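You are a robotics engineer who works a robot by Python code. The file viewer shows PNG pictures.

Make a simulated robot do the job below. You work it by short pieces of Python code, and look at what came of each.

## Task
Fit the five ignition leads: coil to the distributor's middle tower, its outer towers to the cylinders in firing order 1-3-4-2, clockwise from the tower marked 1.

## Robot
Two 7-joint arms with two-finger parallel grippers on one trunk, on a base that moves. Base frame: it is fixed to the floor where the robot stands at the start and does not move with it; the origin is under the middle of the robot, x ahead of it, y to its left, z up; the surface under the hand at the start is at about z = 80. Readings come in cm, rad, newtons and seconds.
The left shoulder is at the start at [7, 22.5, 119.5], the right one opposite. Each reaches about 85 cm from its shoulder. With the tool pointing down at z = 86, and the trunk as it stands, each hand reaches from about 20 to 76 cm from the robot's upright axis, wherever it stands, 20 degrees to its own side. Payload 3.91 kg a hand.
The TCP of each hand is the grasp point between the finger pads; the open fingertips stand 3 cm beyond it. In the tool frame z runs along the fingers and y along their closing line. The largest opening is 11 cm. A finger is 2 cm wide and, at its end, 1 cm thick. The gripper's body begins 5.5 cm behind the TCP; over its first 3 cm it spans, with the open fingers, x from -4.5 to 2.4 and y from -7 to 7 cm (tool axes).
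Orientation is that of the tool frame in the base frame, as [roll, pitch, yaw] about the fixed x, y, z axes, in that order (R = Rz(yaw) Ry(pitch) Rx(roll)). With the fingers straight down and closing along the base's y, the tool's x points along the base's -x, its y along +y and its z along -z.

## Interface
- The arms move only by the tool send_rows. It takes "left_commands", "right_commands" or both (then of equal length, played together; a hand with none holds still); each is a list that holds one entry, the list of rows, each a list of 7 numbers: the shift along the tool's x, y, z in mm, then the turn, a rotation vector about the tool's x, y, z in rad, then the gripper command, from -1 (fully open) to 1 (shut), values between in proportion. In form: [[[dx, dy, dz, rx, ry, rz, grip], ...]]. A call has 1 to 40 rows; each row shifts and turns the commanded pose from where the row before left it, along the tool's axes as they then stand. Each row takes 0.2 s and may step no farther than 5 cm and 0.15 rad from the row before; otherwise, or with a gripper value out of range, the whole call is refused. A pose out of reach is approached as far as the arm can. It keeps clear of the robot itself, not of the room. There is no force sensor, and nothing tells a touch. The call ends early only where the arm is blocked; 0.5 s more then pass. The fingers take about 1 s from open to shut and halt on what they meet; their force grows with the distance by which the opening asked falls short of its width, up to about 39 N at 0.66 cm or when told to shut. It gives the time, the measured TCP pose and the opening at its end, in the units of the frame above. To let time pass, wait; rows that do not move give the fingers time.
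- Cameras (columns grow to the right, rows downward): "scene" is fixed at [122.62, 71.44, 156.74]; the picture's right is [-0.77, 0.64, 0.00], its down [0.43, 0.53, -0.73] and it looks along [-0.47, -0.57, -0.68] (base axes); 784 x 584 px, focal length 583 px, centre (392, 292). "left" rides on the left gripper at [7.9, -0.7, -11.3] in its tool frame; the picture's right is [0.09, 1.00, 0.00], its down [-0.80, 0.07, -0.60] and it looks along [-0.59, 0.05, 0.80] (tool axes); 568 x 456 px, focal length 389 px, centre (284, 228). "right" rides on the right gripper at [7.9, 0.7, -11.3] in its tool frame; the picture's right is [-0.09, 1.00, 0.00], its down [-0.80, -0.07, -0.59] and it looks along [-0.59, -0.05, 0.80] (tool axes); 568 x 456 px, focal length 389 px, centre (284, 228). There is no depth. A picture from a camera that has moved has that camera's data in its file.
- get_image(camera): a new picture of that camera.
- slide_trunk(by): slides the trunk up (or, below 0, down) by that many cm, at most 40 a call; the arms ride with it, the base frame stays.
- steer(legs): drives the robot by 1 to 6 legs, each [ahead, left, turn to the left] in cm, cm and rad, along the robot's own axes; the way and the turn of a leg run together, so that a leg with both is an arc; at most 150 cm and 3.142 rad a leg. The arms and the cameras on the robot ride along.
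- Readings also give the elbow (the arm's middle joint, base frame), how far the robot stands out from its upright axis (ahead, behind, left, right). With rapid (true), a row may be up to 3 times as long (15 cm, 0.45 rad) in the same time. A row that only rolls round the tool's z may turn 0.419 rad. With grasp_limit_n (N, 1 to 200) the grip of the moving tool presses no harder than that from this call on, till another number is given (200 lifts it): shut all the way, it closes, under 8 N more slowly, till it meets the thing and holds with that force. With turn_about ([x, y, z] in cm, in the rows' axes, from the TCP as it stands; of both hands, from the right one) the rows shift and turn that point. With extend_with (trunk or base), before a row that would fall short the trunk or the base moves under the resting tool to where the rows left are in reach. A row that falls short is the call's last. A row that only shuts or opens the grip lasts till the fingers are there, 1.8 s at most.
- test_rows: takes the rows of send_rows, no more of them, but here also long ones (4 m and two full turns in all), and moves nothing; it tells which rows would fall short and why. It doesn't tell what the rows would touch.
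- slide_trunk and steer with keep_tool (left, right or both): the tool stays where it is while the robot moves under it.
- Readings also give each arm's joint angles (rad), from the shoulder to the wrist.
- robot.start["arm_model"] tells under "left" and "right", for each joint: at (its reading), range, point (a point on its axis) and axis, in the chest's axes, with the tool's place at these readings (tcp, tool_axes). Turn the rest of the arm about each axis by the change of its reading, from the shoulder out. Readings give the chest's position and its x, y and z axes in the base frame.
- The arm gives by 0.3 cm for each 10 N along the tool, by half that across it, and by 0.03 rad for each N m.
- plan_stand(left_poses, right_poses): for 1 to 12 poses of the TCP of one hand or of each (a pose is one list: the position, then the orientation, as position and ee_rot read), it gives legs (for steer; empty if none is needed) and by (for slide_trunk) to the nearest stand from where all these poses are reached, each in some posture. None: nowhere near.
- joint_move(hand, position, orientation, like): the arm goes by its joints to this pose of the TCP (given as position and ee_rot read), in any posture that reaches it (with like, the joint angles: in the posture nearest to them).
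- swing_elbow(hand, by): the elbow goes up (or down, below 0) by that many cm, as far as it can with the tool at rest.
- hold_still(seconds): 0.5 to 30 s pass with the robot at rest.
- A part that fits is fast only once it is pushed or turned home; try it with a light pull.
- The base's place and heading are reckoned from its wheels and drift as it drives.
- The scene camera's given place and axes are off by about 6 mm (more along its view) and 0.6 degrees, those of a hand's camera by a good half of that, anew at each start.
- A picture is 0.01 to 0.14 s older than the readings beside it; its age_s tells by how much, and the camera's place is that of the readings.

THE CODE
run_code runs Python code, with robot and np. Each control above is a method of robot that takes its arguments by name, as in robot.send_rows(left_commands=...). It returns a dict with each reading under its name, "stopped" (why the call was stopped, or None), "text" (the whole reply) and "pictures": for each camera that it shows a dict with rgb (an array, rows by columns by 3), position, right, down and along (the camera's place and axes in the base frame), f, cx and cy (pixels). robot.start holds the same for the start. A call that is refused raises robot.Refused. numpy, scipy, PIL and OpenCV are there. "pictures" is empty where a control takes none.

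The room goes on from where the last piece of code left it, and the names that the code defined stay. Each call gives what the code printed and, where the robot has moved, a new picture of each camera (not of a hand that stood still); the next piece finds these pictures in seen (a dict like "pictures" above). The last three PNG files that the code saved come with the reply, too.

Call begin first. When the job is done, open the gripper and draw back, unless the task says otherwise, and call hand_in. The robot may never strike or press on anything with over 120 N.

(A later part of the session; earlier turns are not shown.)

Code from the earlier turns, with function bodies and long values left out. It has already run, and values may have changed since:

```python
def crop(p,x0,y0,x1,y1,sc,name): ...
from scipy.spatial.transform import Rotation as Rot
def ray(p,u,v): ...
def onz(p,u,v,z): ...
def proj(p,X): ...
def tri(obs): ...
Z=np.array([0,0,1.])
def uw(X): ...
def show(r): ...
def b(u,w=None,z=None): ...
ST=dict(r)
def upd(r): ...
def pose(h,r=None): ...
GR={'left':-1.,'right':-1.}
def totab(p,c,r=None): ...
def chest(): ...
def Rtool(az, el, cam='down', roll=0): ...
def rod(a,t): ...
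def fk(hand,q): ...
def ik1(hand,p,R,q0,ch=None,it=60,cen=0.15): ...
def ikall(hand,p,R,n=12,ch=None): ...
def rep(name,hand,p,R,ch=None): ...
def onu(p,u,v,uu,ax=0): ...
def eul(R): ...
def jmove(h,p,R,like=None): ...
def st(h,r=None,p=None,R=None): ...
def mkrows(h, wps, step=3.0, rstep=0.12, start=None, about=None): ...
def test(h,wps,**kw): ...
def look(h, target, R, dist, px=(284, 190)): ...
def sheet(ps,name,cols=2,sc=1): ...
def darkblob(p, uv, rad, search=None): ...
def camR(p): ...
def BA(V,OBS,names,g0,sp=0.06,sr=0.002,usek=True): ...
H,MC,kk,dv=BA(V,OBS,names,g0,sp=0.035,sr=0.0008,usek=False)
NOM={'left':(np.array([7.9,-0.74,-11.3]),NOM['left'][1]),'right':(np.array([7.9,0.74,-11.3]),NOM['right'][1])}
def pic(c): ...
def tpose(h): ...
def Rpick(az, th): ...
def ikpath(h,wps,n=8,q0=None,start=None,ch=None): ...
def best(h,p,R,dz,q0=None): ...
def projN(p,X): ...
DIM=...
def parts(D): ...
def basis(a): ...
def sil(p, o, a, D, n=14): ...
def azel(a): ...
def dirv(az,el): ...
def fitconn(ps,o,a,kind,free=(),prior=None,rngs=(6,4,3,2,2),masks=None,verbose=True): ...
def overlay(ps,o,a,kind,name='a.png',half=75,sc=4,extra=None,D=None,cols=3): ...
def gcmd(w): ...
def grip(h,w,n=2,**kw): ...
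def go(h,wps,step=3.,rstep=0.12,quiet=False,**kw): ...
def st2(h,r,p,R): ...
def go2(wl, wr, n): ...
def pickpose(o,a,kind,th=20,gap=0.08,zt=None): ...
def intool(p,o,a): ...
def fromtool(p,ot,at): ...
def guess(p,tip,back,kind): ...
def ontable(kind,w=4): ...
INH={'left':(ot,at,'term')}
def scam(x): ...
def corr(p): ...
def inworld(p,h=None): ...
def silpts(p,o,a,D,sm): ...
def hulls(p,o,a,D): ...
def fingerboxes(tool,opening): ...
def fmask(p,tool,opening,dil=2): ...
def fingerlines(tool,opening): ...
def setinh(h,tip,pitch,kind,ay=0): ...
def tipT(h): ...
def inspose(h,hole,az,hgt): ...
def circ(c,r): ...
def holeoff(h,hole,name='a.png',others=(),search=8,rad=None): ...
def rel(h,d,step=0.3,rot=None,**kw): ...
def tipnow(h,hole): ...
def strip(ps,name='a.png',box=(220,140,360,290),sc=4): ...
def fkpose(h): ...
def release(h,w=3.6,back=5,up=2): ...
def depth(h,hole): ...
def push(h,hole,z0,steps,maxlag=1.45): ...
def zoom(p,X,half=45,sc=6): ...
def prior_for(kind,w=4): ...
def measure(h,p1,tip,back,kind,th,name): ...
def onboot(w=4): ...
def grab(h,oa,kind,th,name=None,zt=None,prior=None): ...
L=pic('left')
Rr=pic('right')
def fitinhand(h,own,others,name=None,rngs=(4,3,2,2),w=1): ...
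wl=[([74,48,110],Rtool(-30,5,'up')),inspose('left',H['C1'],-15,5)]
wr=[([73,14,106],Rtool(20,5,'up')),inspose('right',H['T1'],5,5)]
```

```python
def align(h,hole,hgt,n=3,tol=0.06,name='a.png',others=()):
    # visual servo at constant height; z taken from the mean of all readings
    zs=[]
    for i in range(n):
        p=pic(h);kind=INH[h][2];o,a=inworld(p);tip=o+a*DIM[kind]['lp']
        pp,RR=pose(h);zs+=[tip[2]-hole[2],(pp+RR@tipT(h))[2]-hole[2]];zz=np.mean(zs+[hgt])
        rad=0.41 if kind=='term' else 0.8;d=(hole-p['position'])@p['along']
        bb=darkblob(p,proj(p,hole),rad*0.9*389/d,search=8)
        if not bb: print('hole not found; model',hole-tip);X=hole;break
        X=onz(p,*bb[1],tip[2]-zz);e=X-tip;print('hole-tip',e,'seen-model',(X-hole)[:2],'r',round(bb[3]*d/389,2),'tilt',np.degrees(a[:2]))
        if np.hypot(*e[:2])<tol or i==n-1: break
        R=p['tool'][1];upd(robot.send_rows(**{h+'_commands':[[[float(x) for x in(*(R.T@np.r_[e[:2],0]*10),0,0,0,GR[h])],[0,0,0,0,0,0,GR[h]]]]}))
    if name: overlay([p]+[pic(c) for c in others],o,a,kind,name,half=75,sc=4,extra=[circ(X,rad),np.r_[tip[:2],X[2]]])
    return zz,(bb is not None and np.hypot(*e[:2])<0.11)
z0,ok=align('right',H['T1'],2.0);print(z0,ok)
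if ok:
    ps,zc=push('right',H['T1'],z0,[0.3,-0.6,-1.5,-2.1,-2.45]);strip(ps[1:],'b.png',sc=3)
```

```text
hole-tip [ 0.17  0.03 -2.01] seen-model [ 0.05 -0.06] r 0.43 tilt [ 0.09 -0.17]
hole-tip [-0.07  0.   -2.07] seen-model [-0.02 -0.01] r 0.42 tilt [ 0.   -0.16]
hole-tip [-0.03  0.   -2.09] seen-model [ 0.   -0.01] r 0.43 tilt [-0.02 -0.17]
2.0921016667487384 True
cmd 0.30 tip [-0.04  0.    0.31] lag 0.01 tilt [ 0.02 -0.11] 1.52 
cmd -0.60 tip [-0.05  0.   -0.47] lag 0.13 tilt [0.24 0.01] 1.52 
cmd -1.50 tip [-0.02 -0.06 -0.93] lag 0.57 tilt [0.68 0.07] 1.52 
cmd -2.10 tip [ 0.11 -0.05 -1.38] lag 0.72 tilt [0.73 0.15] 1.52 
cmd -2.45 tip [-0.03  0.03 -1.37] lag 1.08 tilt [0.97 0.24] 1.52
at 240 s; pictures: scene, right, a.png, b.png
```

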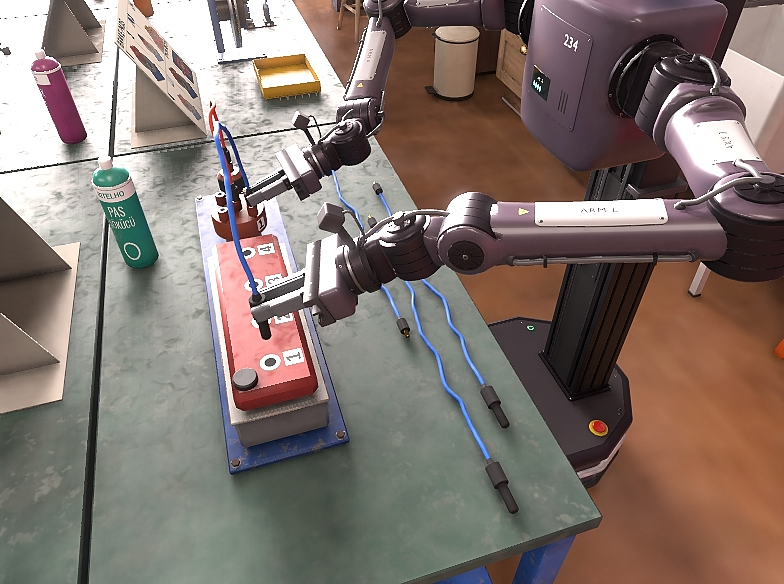

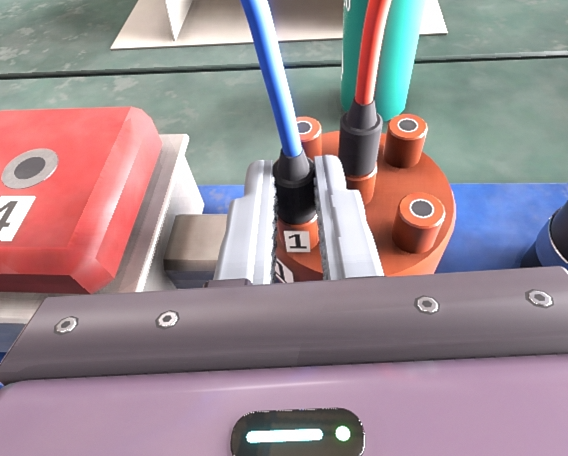

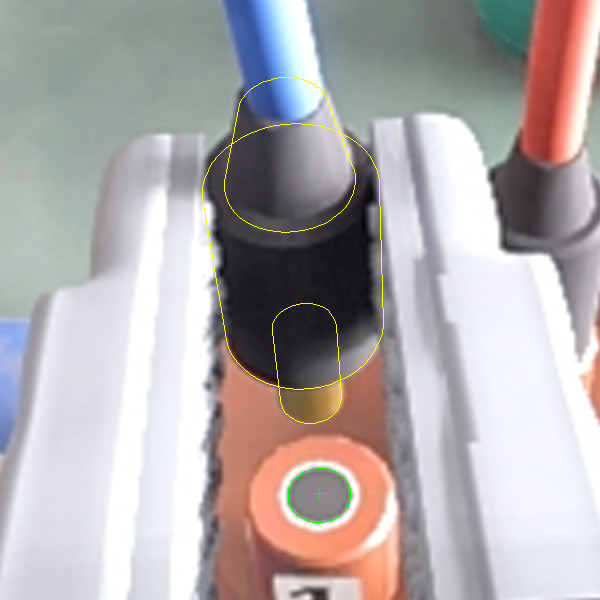

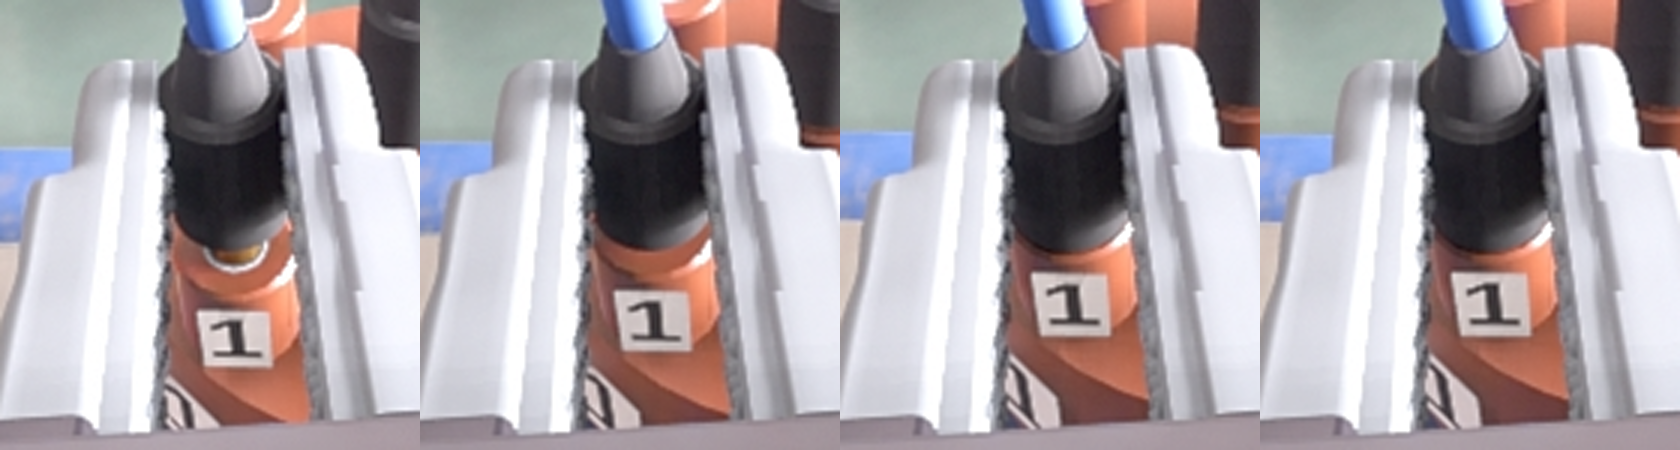

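```python
ps,zc=push('right',H['T1'],zc,[-1.4,-0.9,-1.45])
release('right',w=3.2)
go('right',[([72,22,101],Rtool(35,10,'up')),([75,40,100],Rtool(60,0,'up'))])
go('left',[inspose('left',H['C1'],-15,1.8)],step=1)
z0,ok=align('left',H['C1'],1.8,others=['right','scene']);print(z0,ok)
```

```text
cmd -1.40 tip [ 0.09 -0.02 -1.41] lag -0.01 tilt [ 0.18 -0.03] 1.52 
cmd -0.90 tip [ 0.05 -0.   -1.37] lag -0.47 tilt [-0.65 -0.34] 1.52 
cmd -1.45 tip [ 0.06  0.03 -1.37] lag 0.08 tilt [-0.2   0.02] 1.52 
right p=[80.85 15.18 94.43] open=3.24 q=[ 1.36  0.79 -1.86  1.81  0.17 -0.93 -1.54] t=244.8
right p=[73.5  14.52 99.24] open=3.24 q=[ 1.4   0.97 -1.85  2.14  0.15 -1.07 -1.59] t=246.7 err=[-0.01  0.02 -0.02] rot=[ 0.   -0.07  0.05]
right p=[74.89 39.97 99.91] open=3.24 q=[ 1.36  0.43 -1.94  1.55  0.48 -0.06 -1.76] t=249.7 err=[-0.11 -0.03 -0.09] rot=[ 0.05 -0.31 -0.05]
left p=[ 83.87  55.78 100.84] open=1.91 q=[ 1.58  1.18 -1.83  1.74 -0.18 -0.28 -1.5 ] t=250.9 err=[-0.1   0.12  0.09] rot=[-0.19  0.08 -0.01]
hole not found; model [ 0.1  -0.09 -1.89]
1.8572030701382791 False
at 251 s; pictures: scene, right, left, a.png
```

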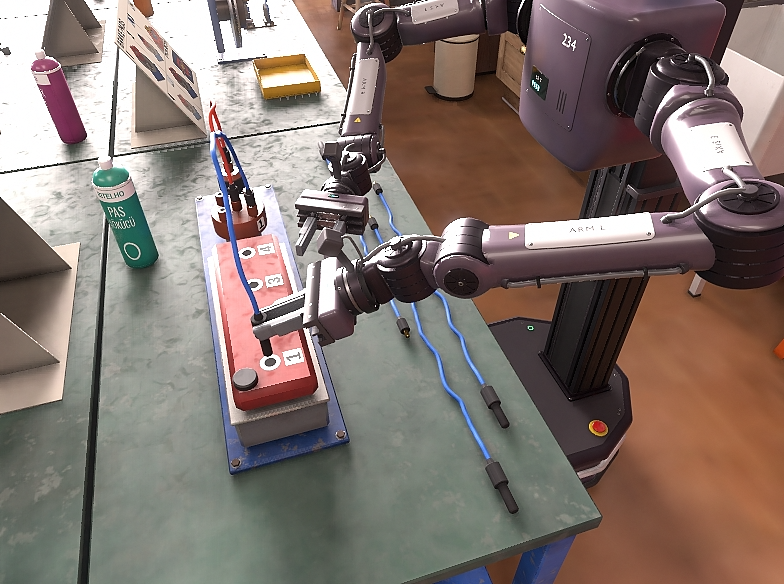

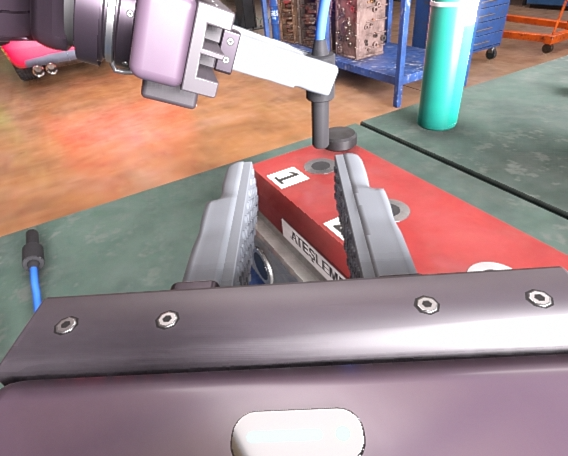

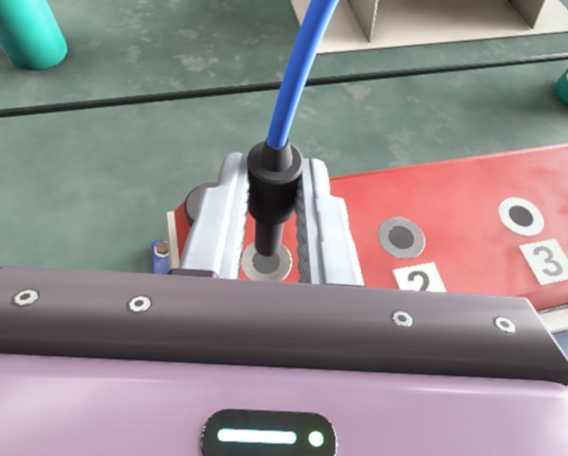

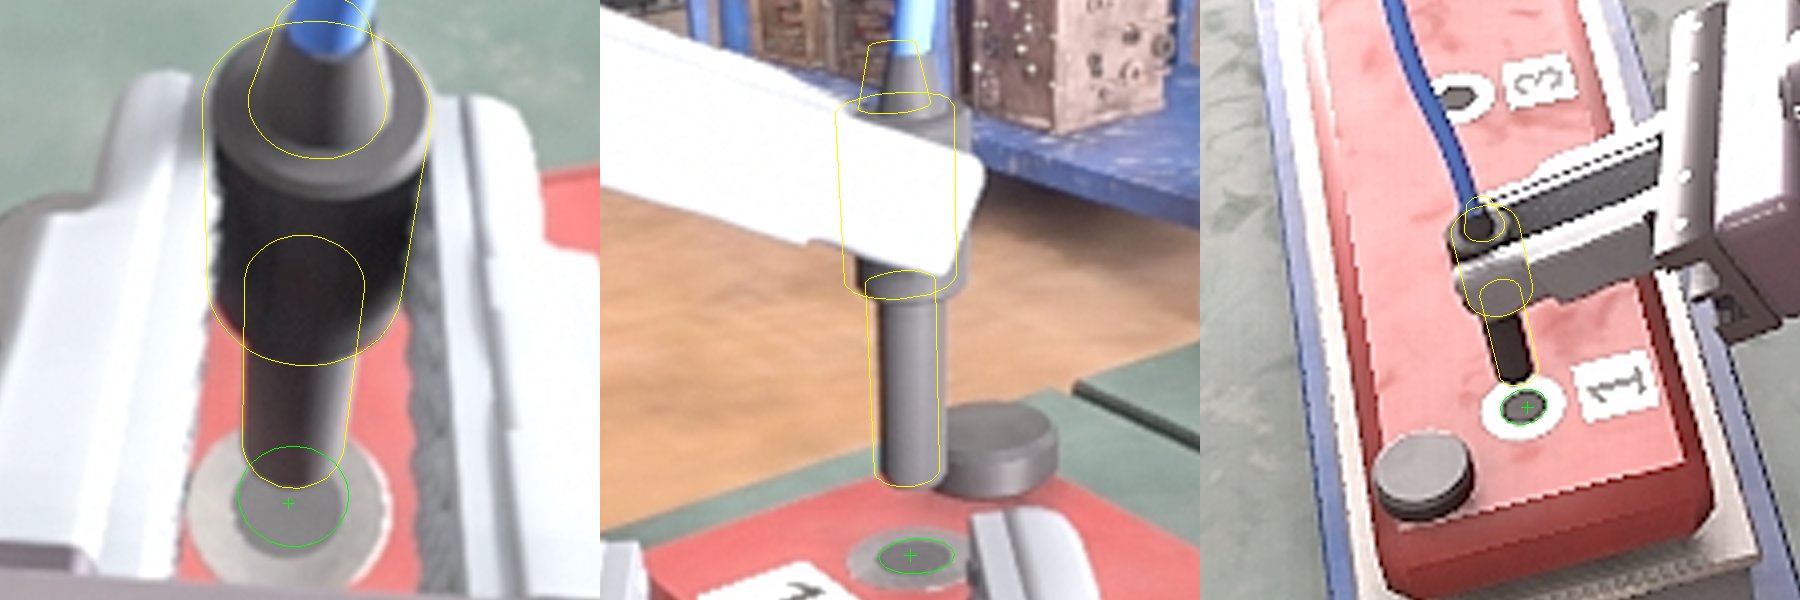

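```python
ims=[];zc=z0
for z in(-0.6,-2.0,-3.2,-4.0,-4.6):
    ps,zc=push('left',H['C1'],zc,[z]);ims.append(zoom(pic('right'),H['C1']+Z*1.5,half=45,sc=4))
    if depth('left',H['C1'])[1][2]-zc>0.9: break
sheet(ims,'a.png',cols=5)
```

```text
cmd -0.60 tip [ 0.01  0.06 -0.5 ] lag 0.10 tilt [-0.11 -0.24] 1.91 
cmd -2.00 tip [-0.08  0.01 -1.51] lag 0.49 tilt [ 0.55 -0.01] 1.91 
cmd -3.20 tip [ 0.    0.12 -2.25] lag 0.95 tilt [ 0.98 -0.18] 1.91
at 257 s; pictures: scene, right, left, a.png
```

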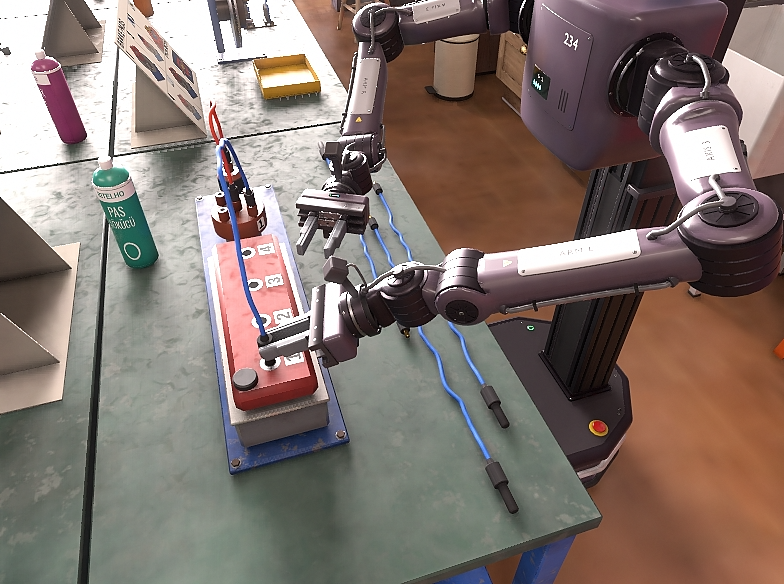

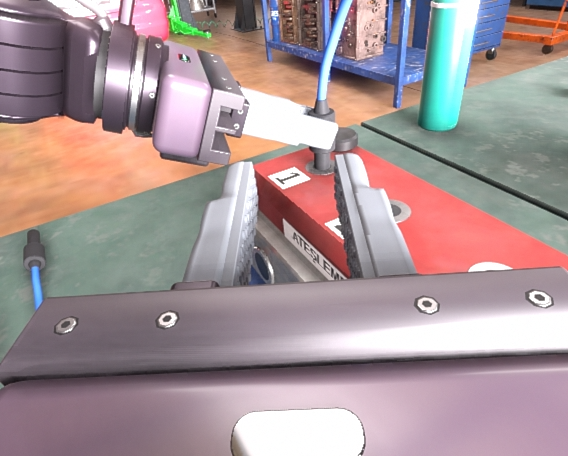

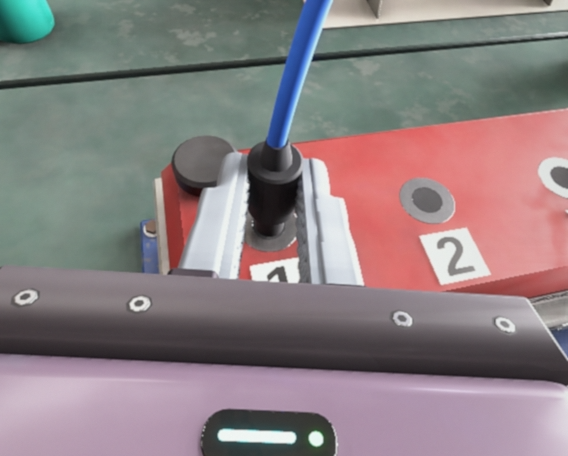

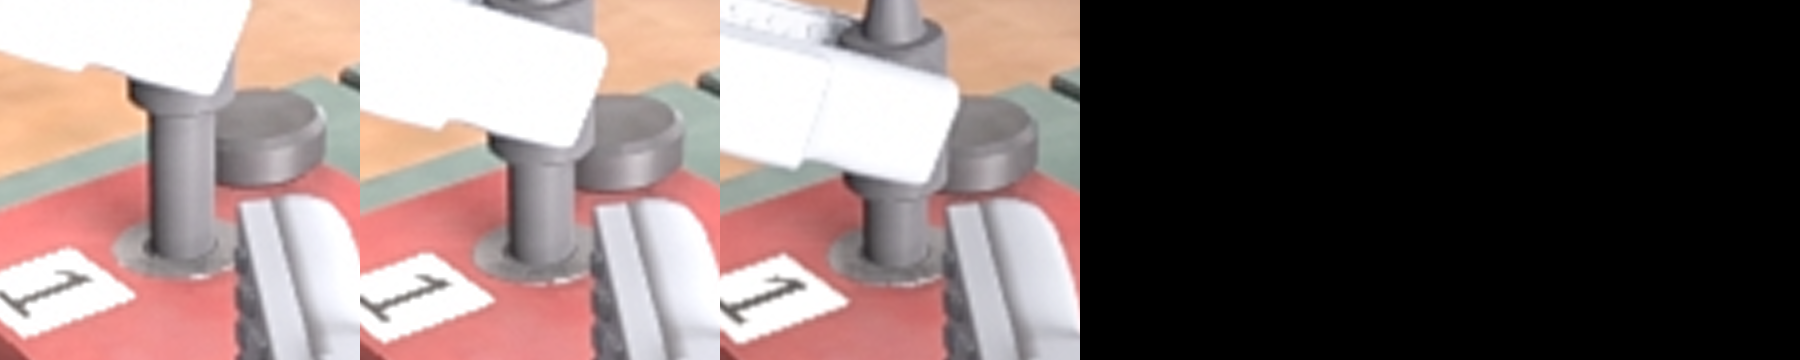

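```python
L=pic('left');Rr=pic('right');S=pic('scene')
o,a=inworld(L)
ov=H['C1']+Z*1.75
overlay([L,Rr,S],o,a,'boot','a.png',half=60,sc=5,extra=[np.array([H['C1'],H['C1']+Z*7]),circ(H['C1'],0.8)])
ps,zc=push('left',H['C1'],zc,[-3.5,-3.8])
```

```text
cmd -3.50 tip [-0.03  0.03 -2.33] lag 1.17 tilt [ 1.21 -0.34] 1.91 
cmd -3.80 tip [-0.01  0.07 -2.74] lag 1.06 tilt [ 0.99 -0.4 ] 1.91
at 258 s; pictures: scene, left, a.png
```

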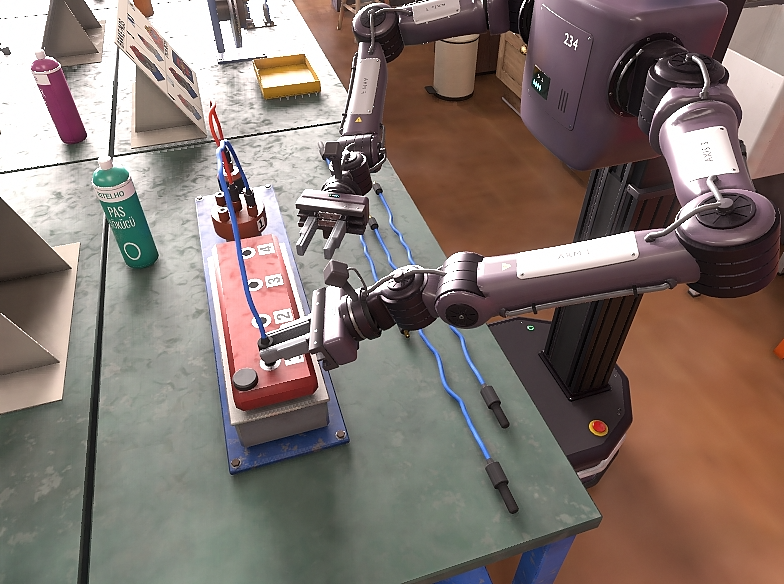

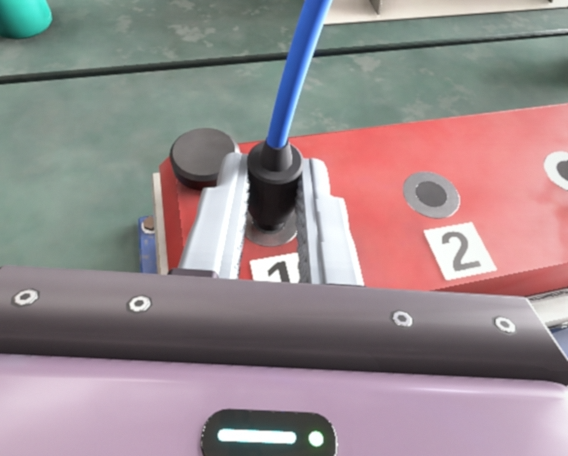

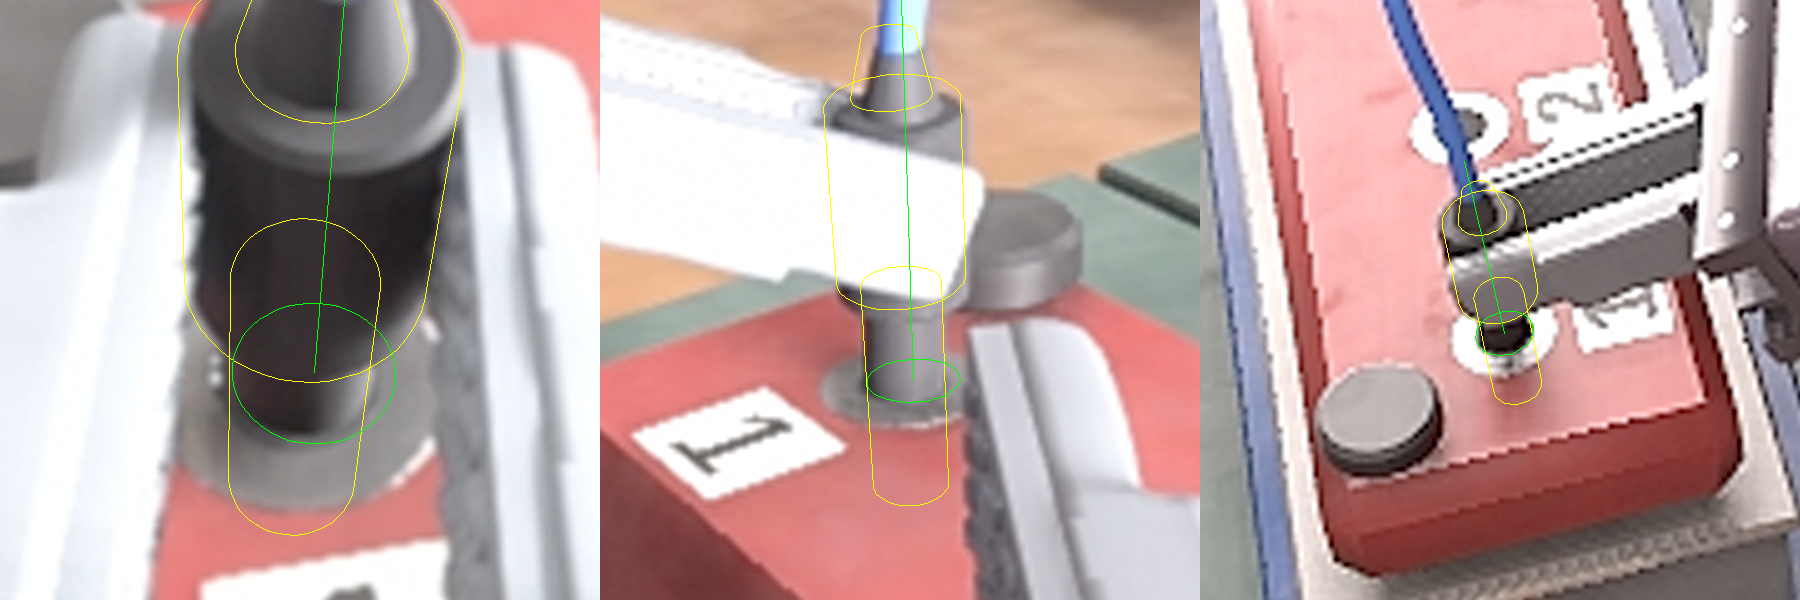

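```python
def untilt(h,about,tl):
    p,R=tpose(h);rv=np.cross(np.array([np.radians(tl[0]),np.radians(tl[1]),-1]),-Z)
    Q=Rot.from_rotvec(rv).as_matrix();d=Q@(p-about)+about-p
    upd(robot.send_rows(**{h+'_commands':[[[float(x) for x in(*(R.T@d*10),*(R.T@rv),GR[h])],[0,0,0,0,0,0,GR[h]]]]}))
untilt('left',H['C1']+Z*0.5,[1.0,-0.35]);print(depth('left',H['C1'])[1:])
ims=[]
for z in(-4.1,-4.4,-4.7,-5.0):
    ps,zc=push('left',H['C1'],zc,[z]);ims.append(zoom(pic('right'),H['C1']+Z*1.5,half=45,sc=4))
    if depth('left',H['C1'])[1][2]-zc>1.3: break
sheet(ims,'a.png',cols=4)
```

```text
(array([ 0.04,  0.06, -2.82]), array([ 0.54, -0.32]))
cmd -4.10 tip [ 0.01  0.07 -2.88] lag 1.22 tilt [ 0.7  -0.21] 1.91 
cmd -4.40 tip [ 0.01  0.04 -3.01] lag 1.39 tilt [ 0.69 -0.3 ] 1.91
at 260 s; pictures: scene, right, a.png
```

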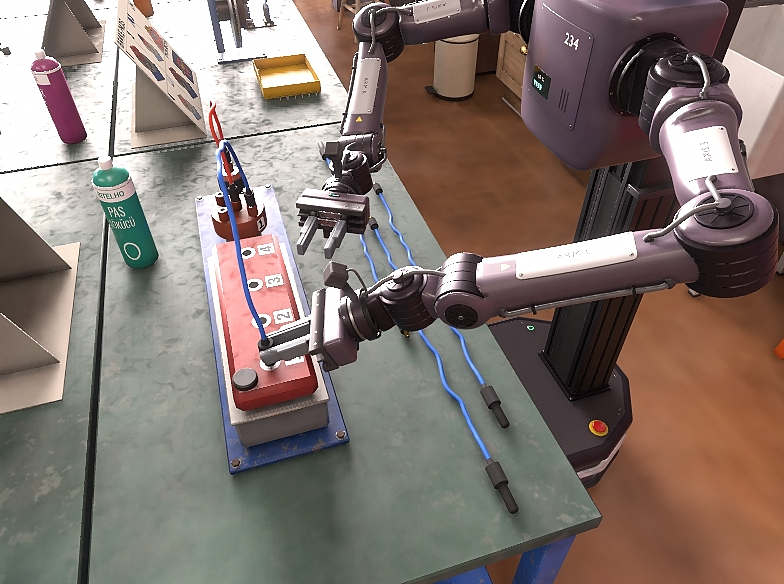

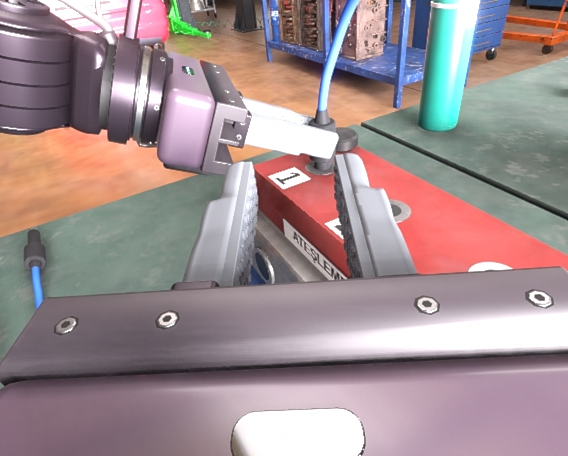

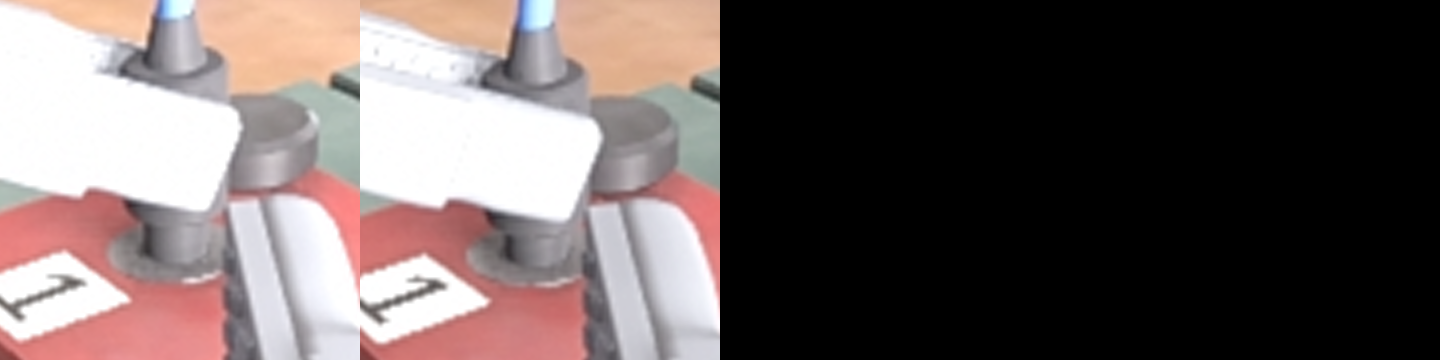

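```python
def wiggle(h,r=0.1,rot=0.0,n=1):
    p,R=tpose(h);pts=[(r,0),(0,r),(-r,0),(0,-r)]*n+[(0,0)];rows=[];last=np.zeros(3)
    for x,y in pts:
        v=np.array([x,y,0.]);rows+= [[float(t) for t in(*(R.T@(v-last)*10),0,0,0,GR[h])],[0,0,0,0,0,0,GR[h]]];last=v
    return upd(robot.send_rows(**{h+'_commands':[rows]}))
print(ST['chest axes'][0],ST['chest position'])
wiggle('left',0.12);p,t,tl=depth('left',H['C1']);print(t,tl,'lag',t[2]-zc,ST['chest axes'][0],ST['chest position'])
sheet([zoom(pic('right'),H['C1']+Z*1.5,half=45,sc=6),zoom(p,H['C1']+Z*1.5,half=67,sc=4)[:536,:536].repeat(1,0)][:1],'a.png',cols=1)
overlay([p],*inworld(p),'boot','b.png',sc=5)
```

```text
[0.9259, -0.3777, -0.0006] [25.5, 18.97, 119.49]
[-0.05  0.   -3.27] [ 0.57 -0.28] lag 1.1294712018296327 [0.9259, -0.3777, -0.0012] [25.61, 19.0, 119.52]
at 262 s; pictures: scene, a.png, b.png
```

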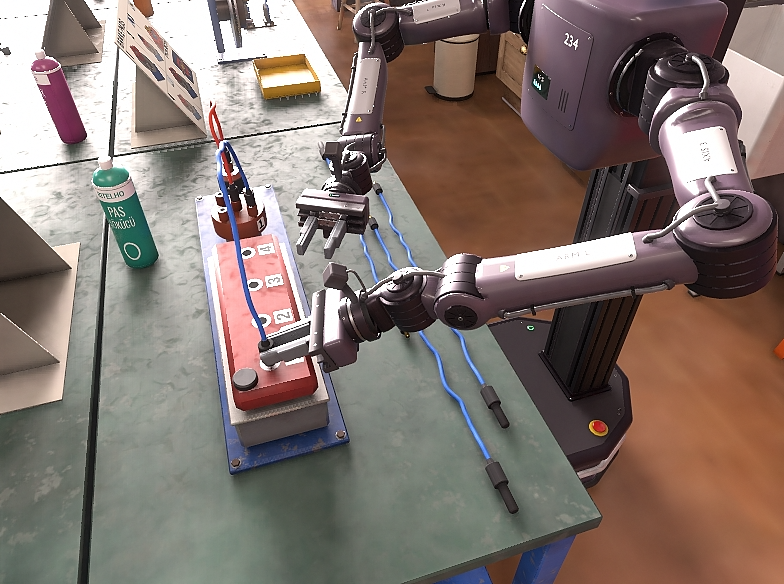

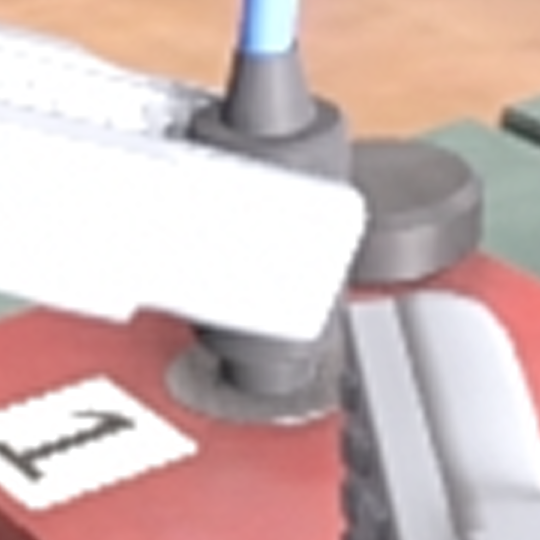

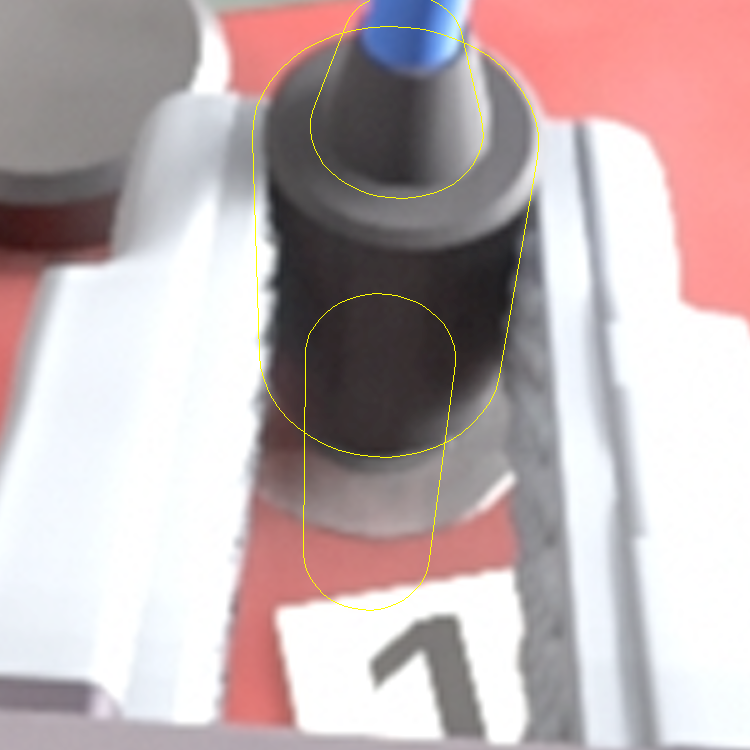

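```python
ims=[]
for i in range(4):
    ps,zc=push('left',H['C1'],zc,[zc-0.25],maxlag=1.6)
    wiggle('left',0.12);p,t,tl=depth('left',H['C1']);print('   after wiggle',t,tl,'lag',round(t[2]-zc,2),ST['chest axes'][0][2])
    ims.append(zoom(pic('right'),H['C1']+Z*1.2,half=36,sc=6))
    if t[2]-zc>1.35 or t[2]<-3.9: break
sheet(ims,'a.png',cols=4)
```

```text
cmd -4.65 tip [-0.02 -0.02 -3.22] lag 1.43 tilt [ 0.71 -0.31] 1.91 
   after wiggle [-0.1   0.05 -3.42] [ 0.71 -0.29] lag 1.23 -0.001
cmd -4.90 tip [-0.04  0.11 -3.47] lag 1.43 tilt [ 0.9  -0.23] 1.91 
   after wiggle [ 0.   -0.01 -3.68] [ 0.68 -0.46] lag 1.22 -0.0008
cmd -5.15 tip [ 0.01  0.02 -3.79] lag 1.36 tilt [ 0.67 -0.33] 1.91 
   after wiggle [-0.09  0.12 -4.  ] [ 0.69 -0.22] lag 1.15 -0.0009
at 270 s; pictures: scene, left, a.png
```

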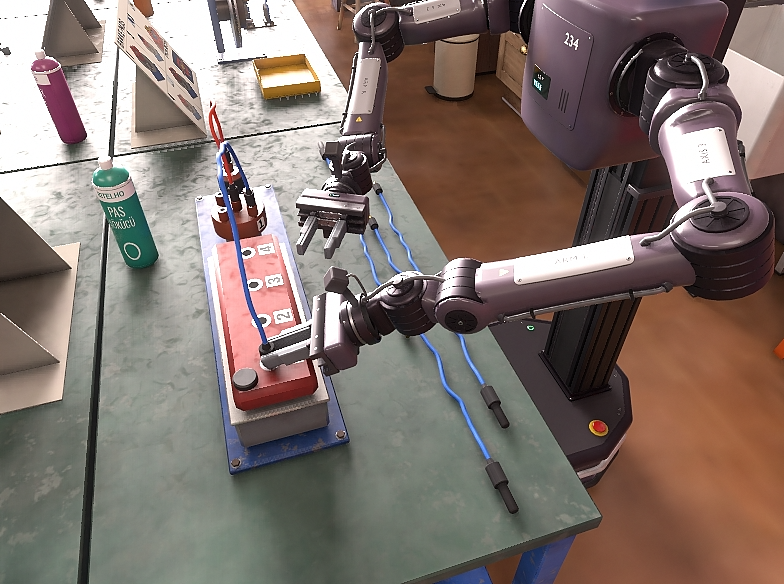

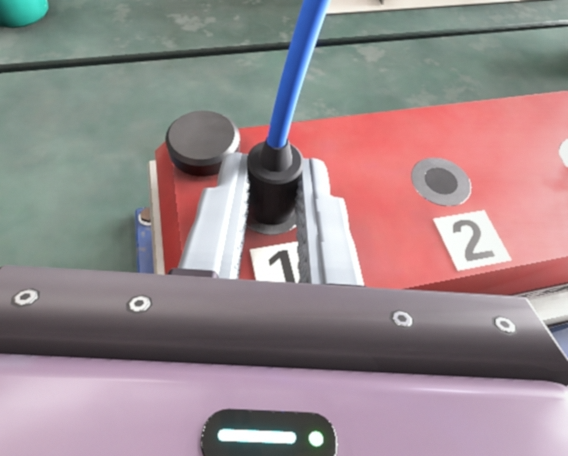

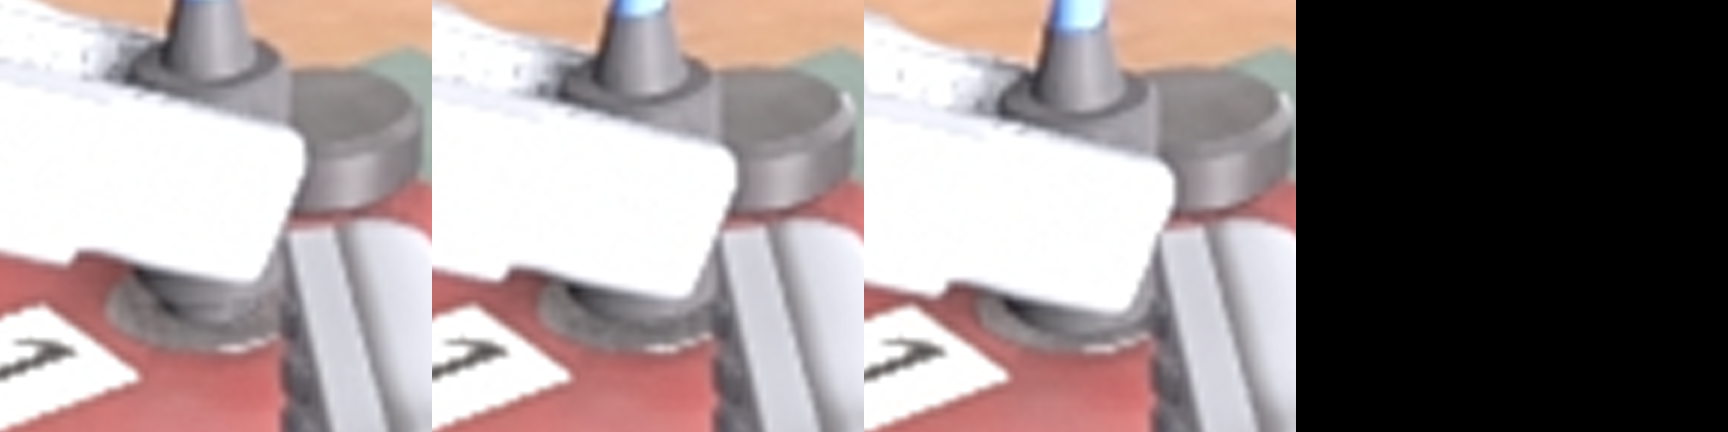

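```python
ims=[]
ps,zc=push('left',H['C1'],zc,[zc-0.25],maxlag=1.6)
wiggle('left',0.12);p,t,tl=depth('left',H['C1']);print('   after wiggle',t,tl,'lag',round(t[2]-zc,2),ST['chest axes'][0][2]);ims.append(zoom(pic('right'),H['C1']+Z*1.2,half=36,sc=6))
untilt('left',H['C1']+Z*0.5,[-0.6,0.2])
for z in(-4.0,-3.45,-4.05):
    ps,zc=push('left',H['C1'],zc,[z]);ims.append(zoom(pic('right'),H['C1']+Z*1.2,half=36,sc=6));print(ST['chest axes'][0][2])
sheet(ims,'a.png',cols=4)
```

```text
cmd -5.40 tip [-0.04  0.03 -3.99] lag 1.41 tilt [ 0.84 -0.34] 1.91 
   after wiggle [-0.08  0.1  -3.94] [ 0.88 -0.49] lag 1.46 -0.0002
cmd -4.00 tip [-0.03  0.09 -3.98] lag 0.02 tilt [ 0.45 -0.37] 1.91 
-0.0039
cmd -3.45 tip [-0.    0.15 -3.92] lag -0.47 tilt [ 0.23 -0.27] 1.91 
-0.0054
cmd -4.05 tip [-0.06  0.17 -3.91] lag 0.14 tilt [ 0.34 -0.15] 1.91 
-0.0043
at 277 s; pictures: scene, right, a.png
```

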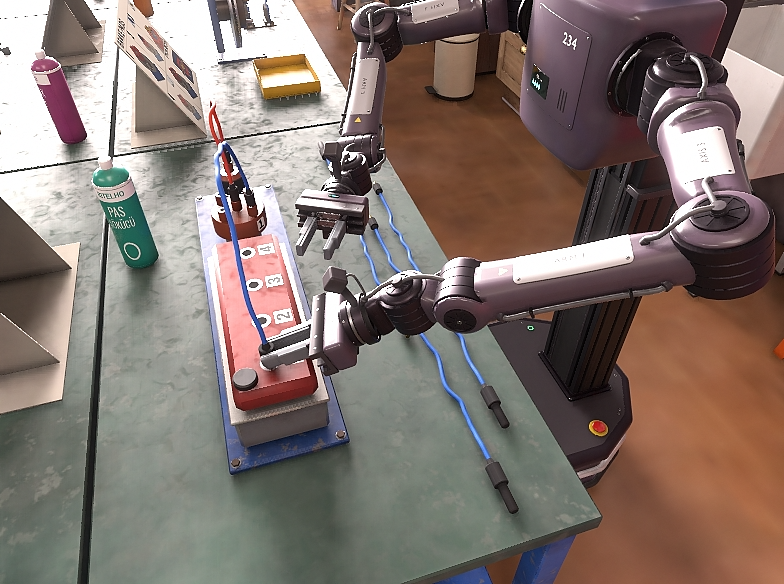

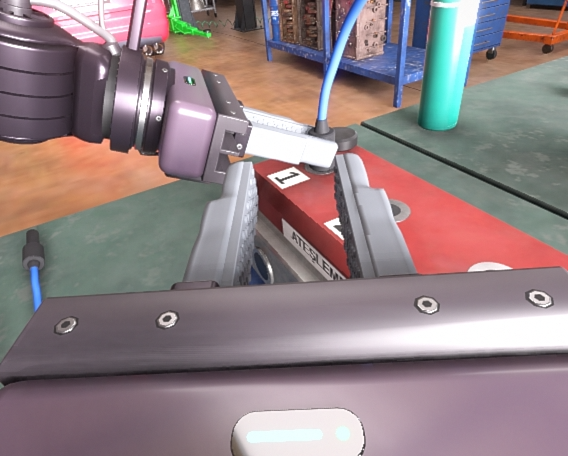

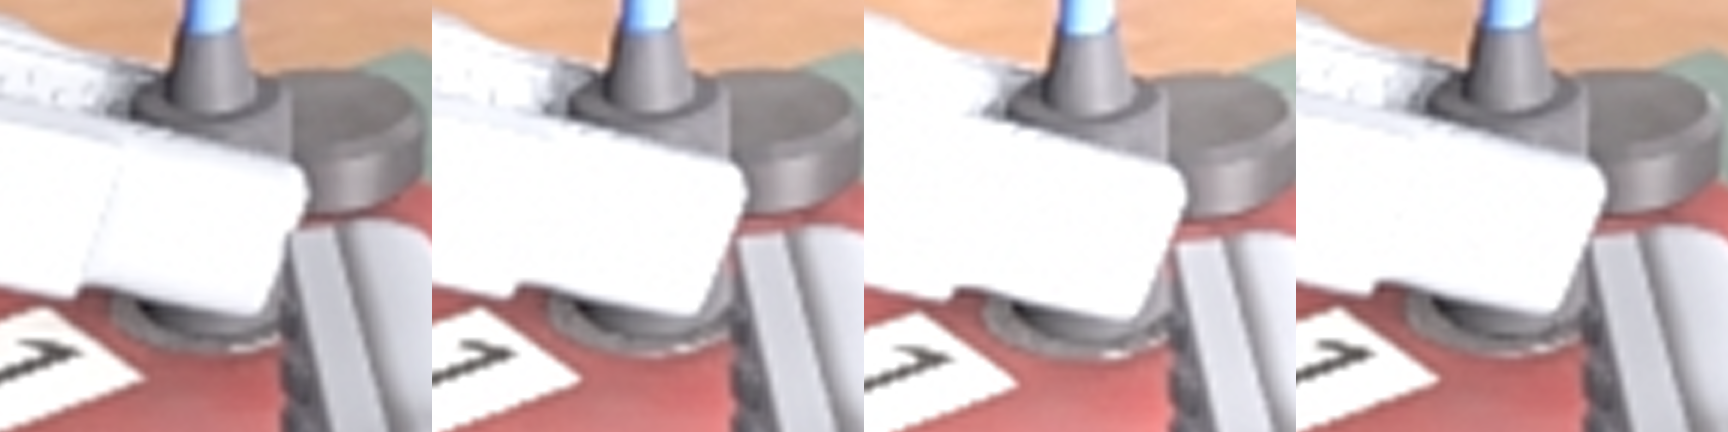

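```python
release('left',w=4.2)
Rr=pic('right');sheet([zoom(Rr,H['C1']+Z*1.5,half=45,sc=8)],'a.png',cols=1)
wr=[([68,20,104],Rtool(45,15,'up')),([64,-8,103],Rtool(70,50,'up')),([63,-20,93],Rpick(-90,0))]
ikpath('right',wr);go('right',wr)
wl=[([68,52,103],Rtool(-50,45,'up')),([63,45,92],Rpick(90,0))]
ikpath('left',wl);go('left',wl)
grip('left',4.2);grip('right',4.5)
L1=pic('left');R1=pic('right')
```

```text
left p=[84.03 55.78 95.09] open=4.22 q=[ 1.46  1.13 -1.87  1.67 -0.02 -0.28 -1.56] t=278.1
left p=[ 77.07  57.59 100.17] open=4.22 q=[ 1.53  1.41 -1.82  1.97 -0.15 -0.31 -1.58] t=280.3 err=[-0.05  0.04 -0.18] rot=[-0.05 -0.02  0.1 ]
   [ 68.  20. 104.] [ 1.17  1.21 -1.49  2.22 -0.05 -0.26 -1.8 ] err 0.0 mar 0.29 elbow [ 35.12 -22.4  115.09]
   [ 64.  -8. 103.] [ 1.43  1.45 -1.26  1.69 -1.31  0.57 -2.43] err 0.0 mar 0.16 elbow [ 28.95 -24.63 119.63]
   [ 63. -20.  93.] [ 1.93  1.23 -2.06  1.47 -1.43  0.13 -2.92] err 0.19 mar 0.01 elbow [ 34.69 -22.78 123.03]
right p=[ 62.86 -20.04  93.17] open=3.24 q=[ 2.    1.24 -2.13  1.51 -1.43  0.14 -2.9 ] t=286.5 err=[-0.14 -0.04  0.17] rot=[ 0.06 -0.02 -0.12]
   [ 68.  52. 103.] [ 1.42  1.41 -1.32  1.99 -0.9   0.22 -1.77] err 0.0 mar 0.51 elbow [ 30.12  78.88 119.05]
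   [63. 45. 92.] [ 1.87  0.7  -2.    1.83 -1.29  0.16 -2.04] err 0.0 mar 0.18 elbow [ 46.73  67.43 125.96]
left p=[63.09 45.07 92.02] open=4.22 q=[ 1.91  0.7  -2.04  1.85 -1.26  0.18 -2.02] t=290.6 err=[0.09 0.07 0.02] rot=[-0.18  0.    0.16]
left p=[62.95 45.07 92.03] open=4.22 q=[ 1.91  0.7  -2.04  1.86 -1.26  0.18 -2.02] t=291.7
right p=[ 62.93 -19.88  92.99] open=4.52 q=[ 2.    1.24 -2.13  1.51 -1.43  0.14 -2.9 ] t=292.7
at 293 s; pictures: scene, right, left, a.png
```

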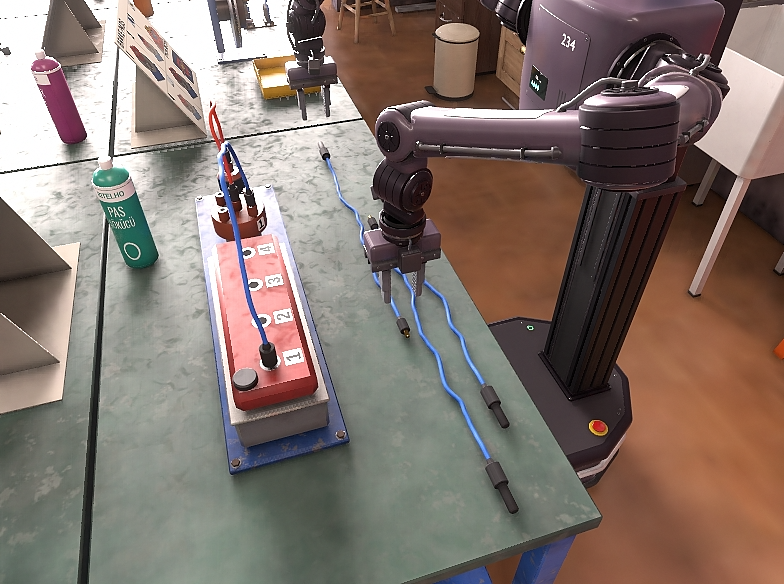

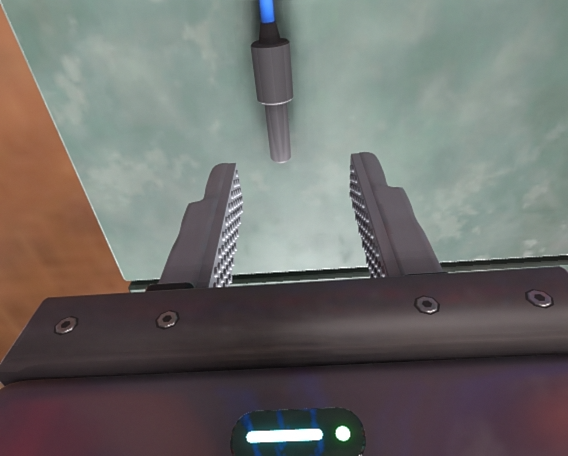

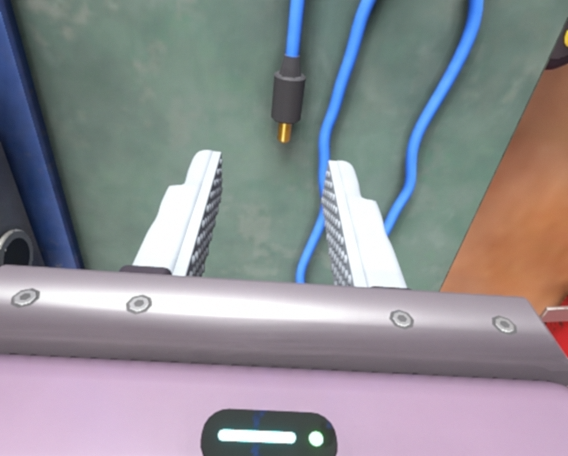

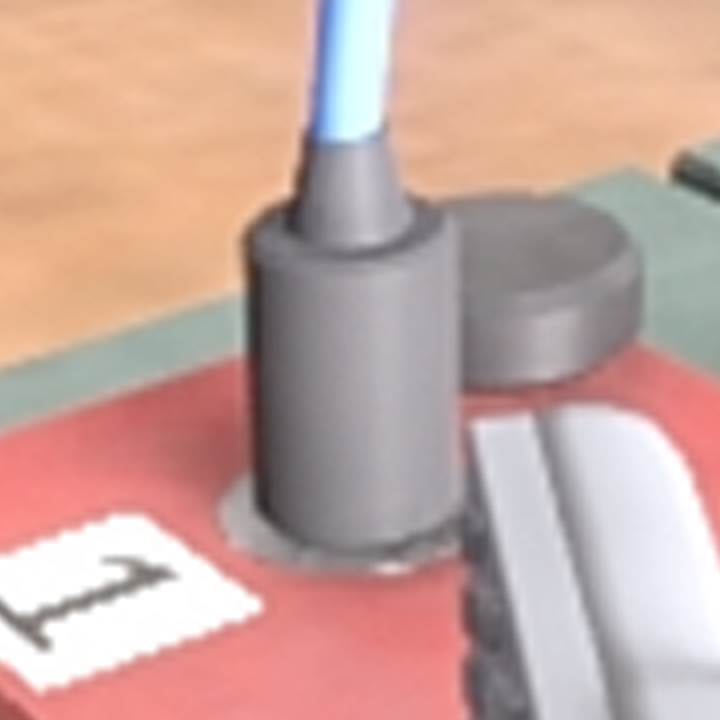

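```python
def measure(h,p1,tip,back,kind,th,name):
    o,a=guess(p1,tip,back,kind)
    o,a,_=fitconn([p1],o,a,kind,prior=prior_for(kind,10),rngs=(8,6,4,3,2))
    p,R=pickpose(o,a,kind,th);go(h,[(p+Z*3,R)],step=1.5);p2=pic(h)
    o2,a2,_=fitconn([p2],o,a,kind,prior=prior_for(kind,10),rngs=(7,5,4,3,2))
    overlay([p2],o2,a2,kind,name,half=75,sc=4);aa=(a+a2)/2
    return (o+2*o2)/3,aa/np.linalg.norm(aa)
print([onz(L1,u,v,80.5) for u,v in[(346,70),(336,105),(326,135)]])
grip('left',2.9)
Bt=measure('left',L1,(285,141),(292,57),'term',22,'a.png')
Bb=measure('right',R1,(280,160),(267,23),'boot',25,'b.png')
```

```text
[array([59.31, 42.55, 80.5 ]), array([59.54, 44.58, 80.5 ]), array([59.84, 46.51, 80.5 ])]
left p=[63.   45.05 91.95] open=2.9 q=[ 1.91  0.7  -2.04  1.85 -1.26  0.18 -2.02] t=293.7
o [62.5  45.44 80.98] a [ 0.    1.   -0.02] azel [89.91 -1.41] {} n [67] med 0.24
left p=[62.43 43.12 86.48] open=2.9 q=[ 1.87  0.26 -2.24  1.7  -1.31  0.14 -1.79] t=295.0 err=[-0.07 -0.1   0.14] rot=[0.14 0.05 0.11]
o [62.42 45.36 80.98] a [ 0.    1.   -0.01] azel [89.9  -0.34] {} n [59] med 0.23
o [ 61.93 -19.43  81.18] a [-0.02 -1.   -0.09] azel [-90.87  -5.15] {} n [71] med 0.24
right p=[ 62.11 -17.05  86.5 ] open=4.52 q=[ 1.85  1.06 -2.22  1.67 -1.35 -0.2  -2.52] t=296.4 err=[0.15 0.06 0.16] rot=[-0.18 -0.16 -0.24]
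o [ 61.99 -19.25  81.17] a [-0.01 -1.   -0.03] azel [-90.63  -1.84] {} n [65] med 0.25
at 296 s; pictures: scene, right, left, a.png, b.png
```

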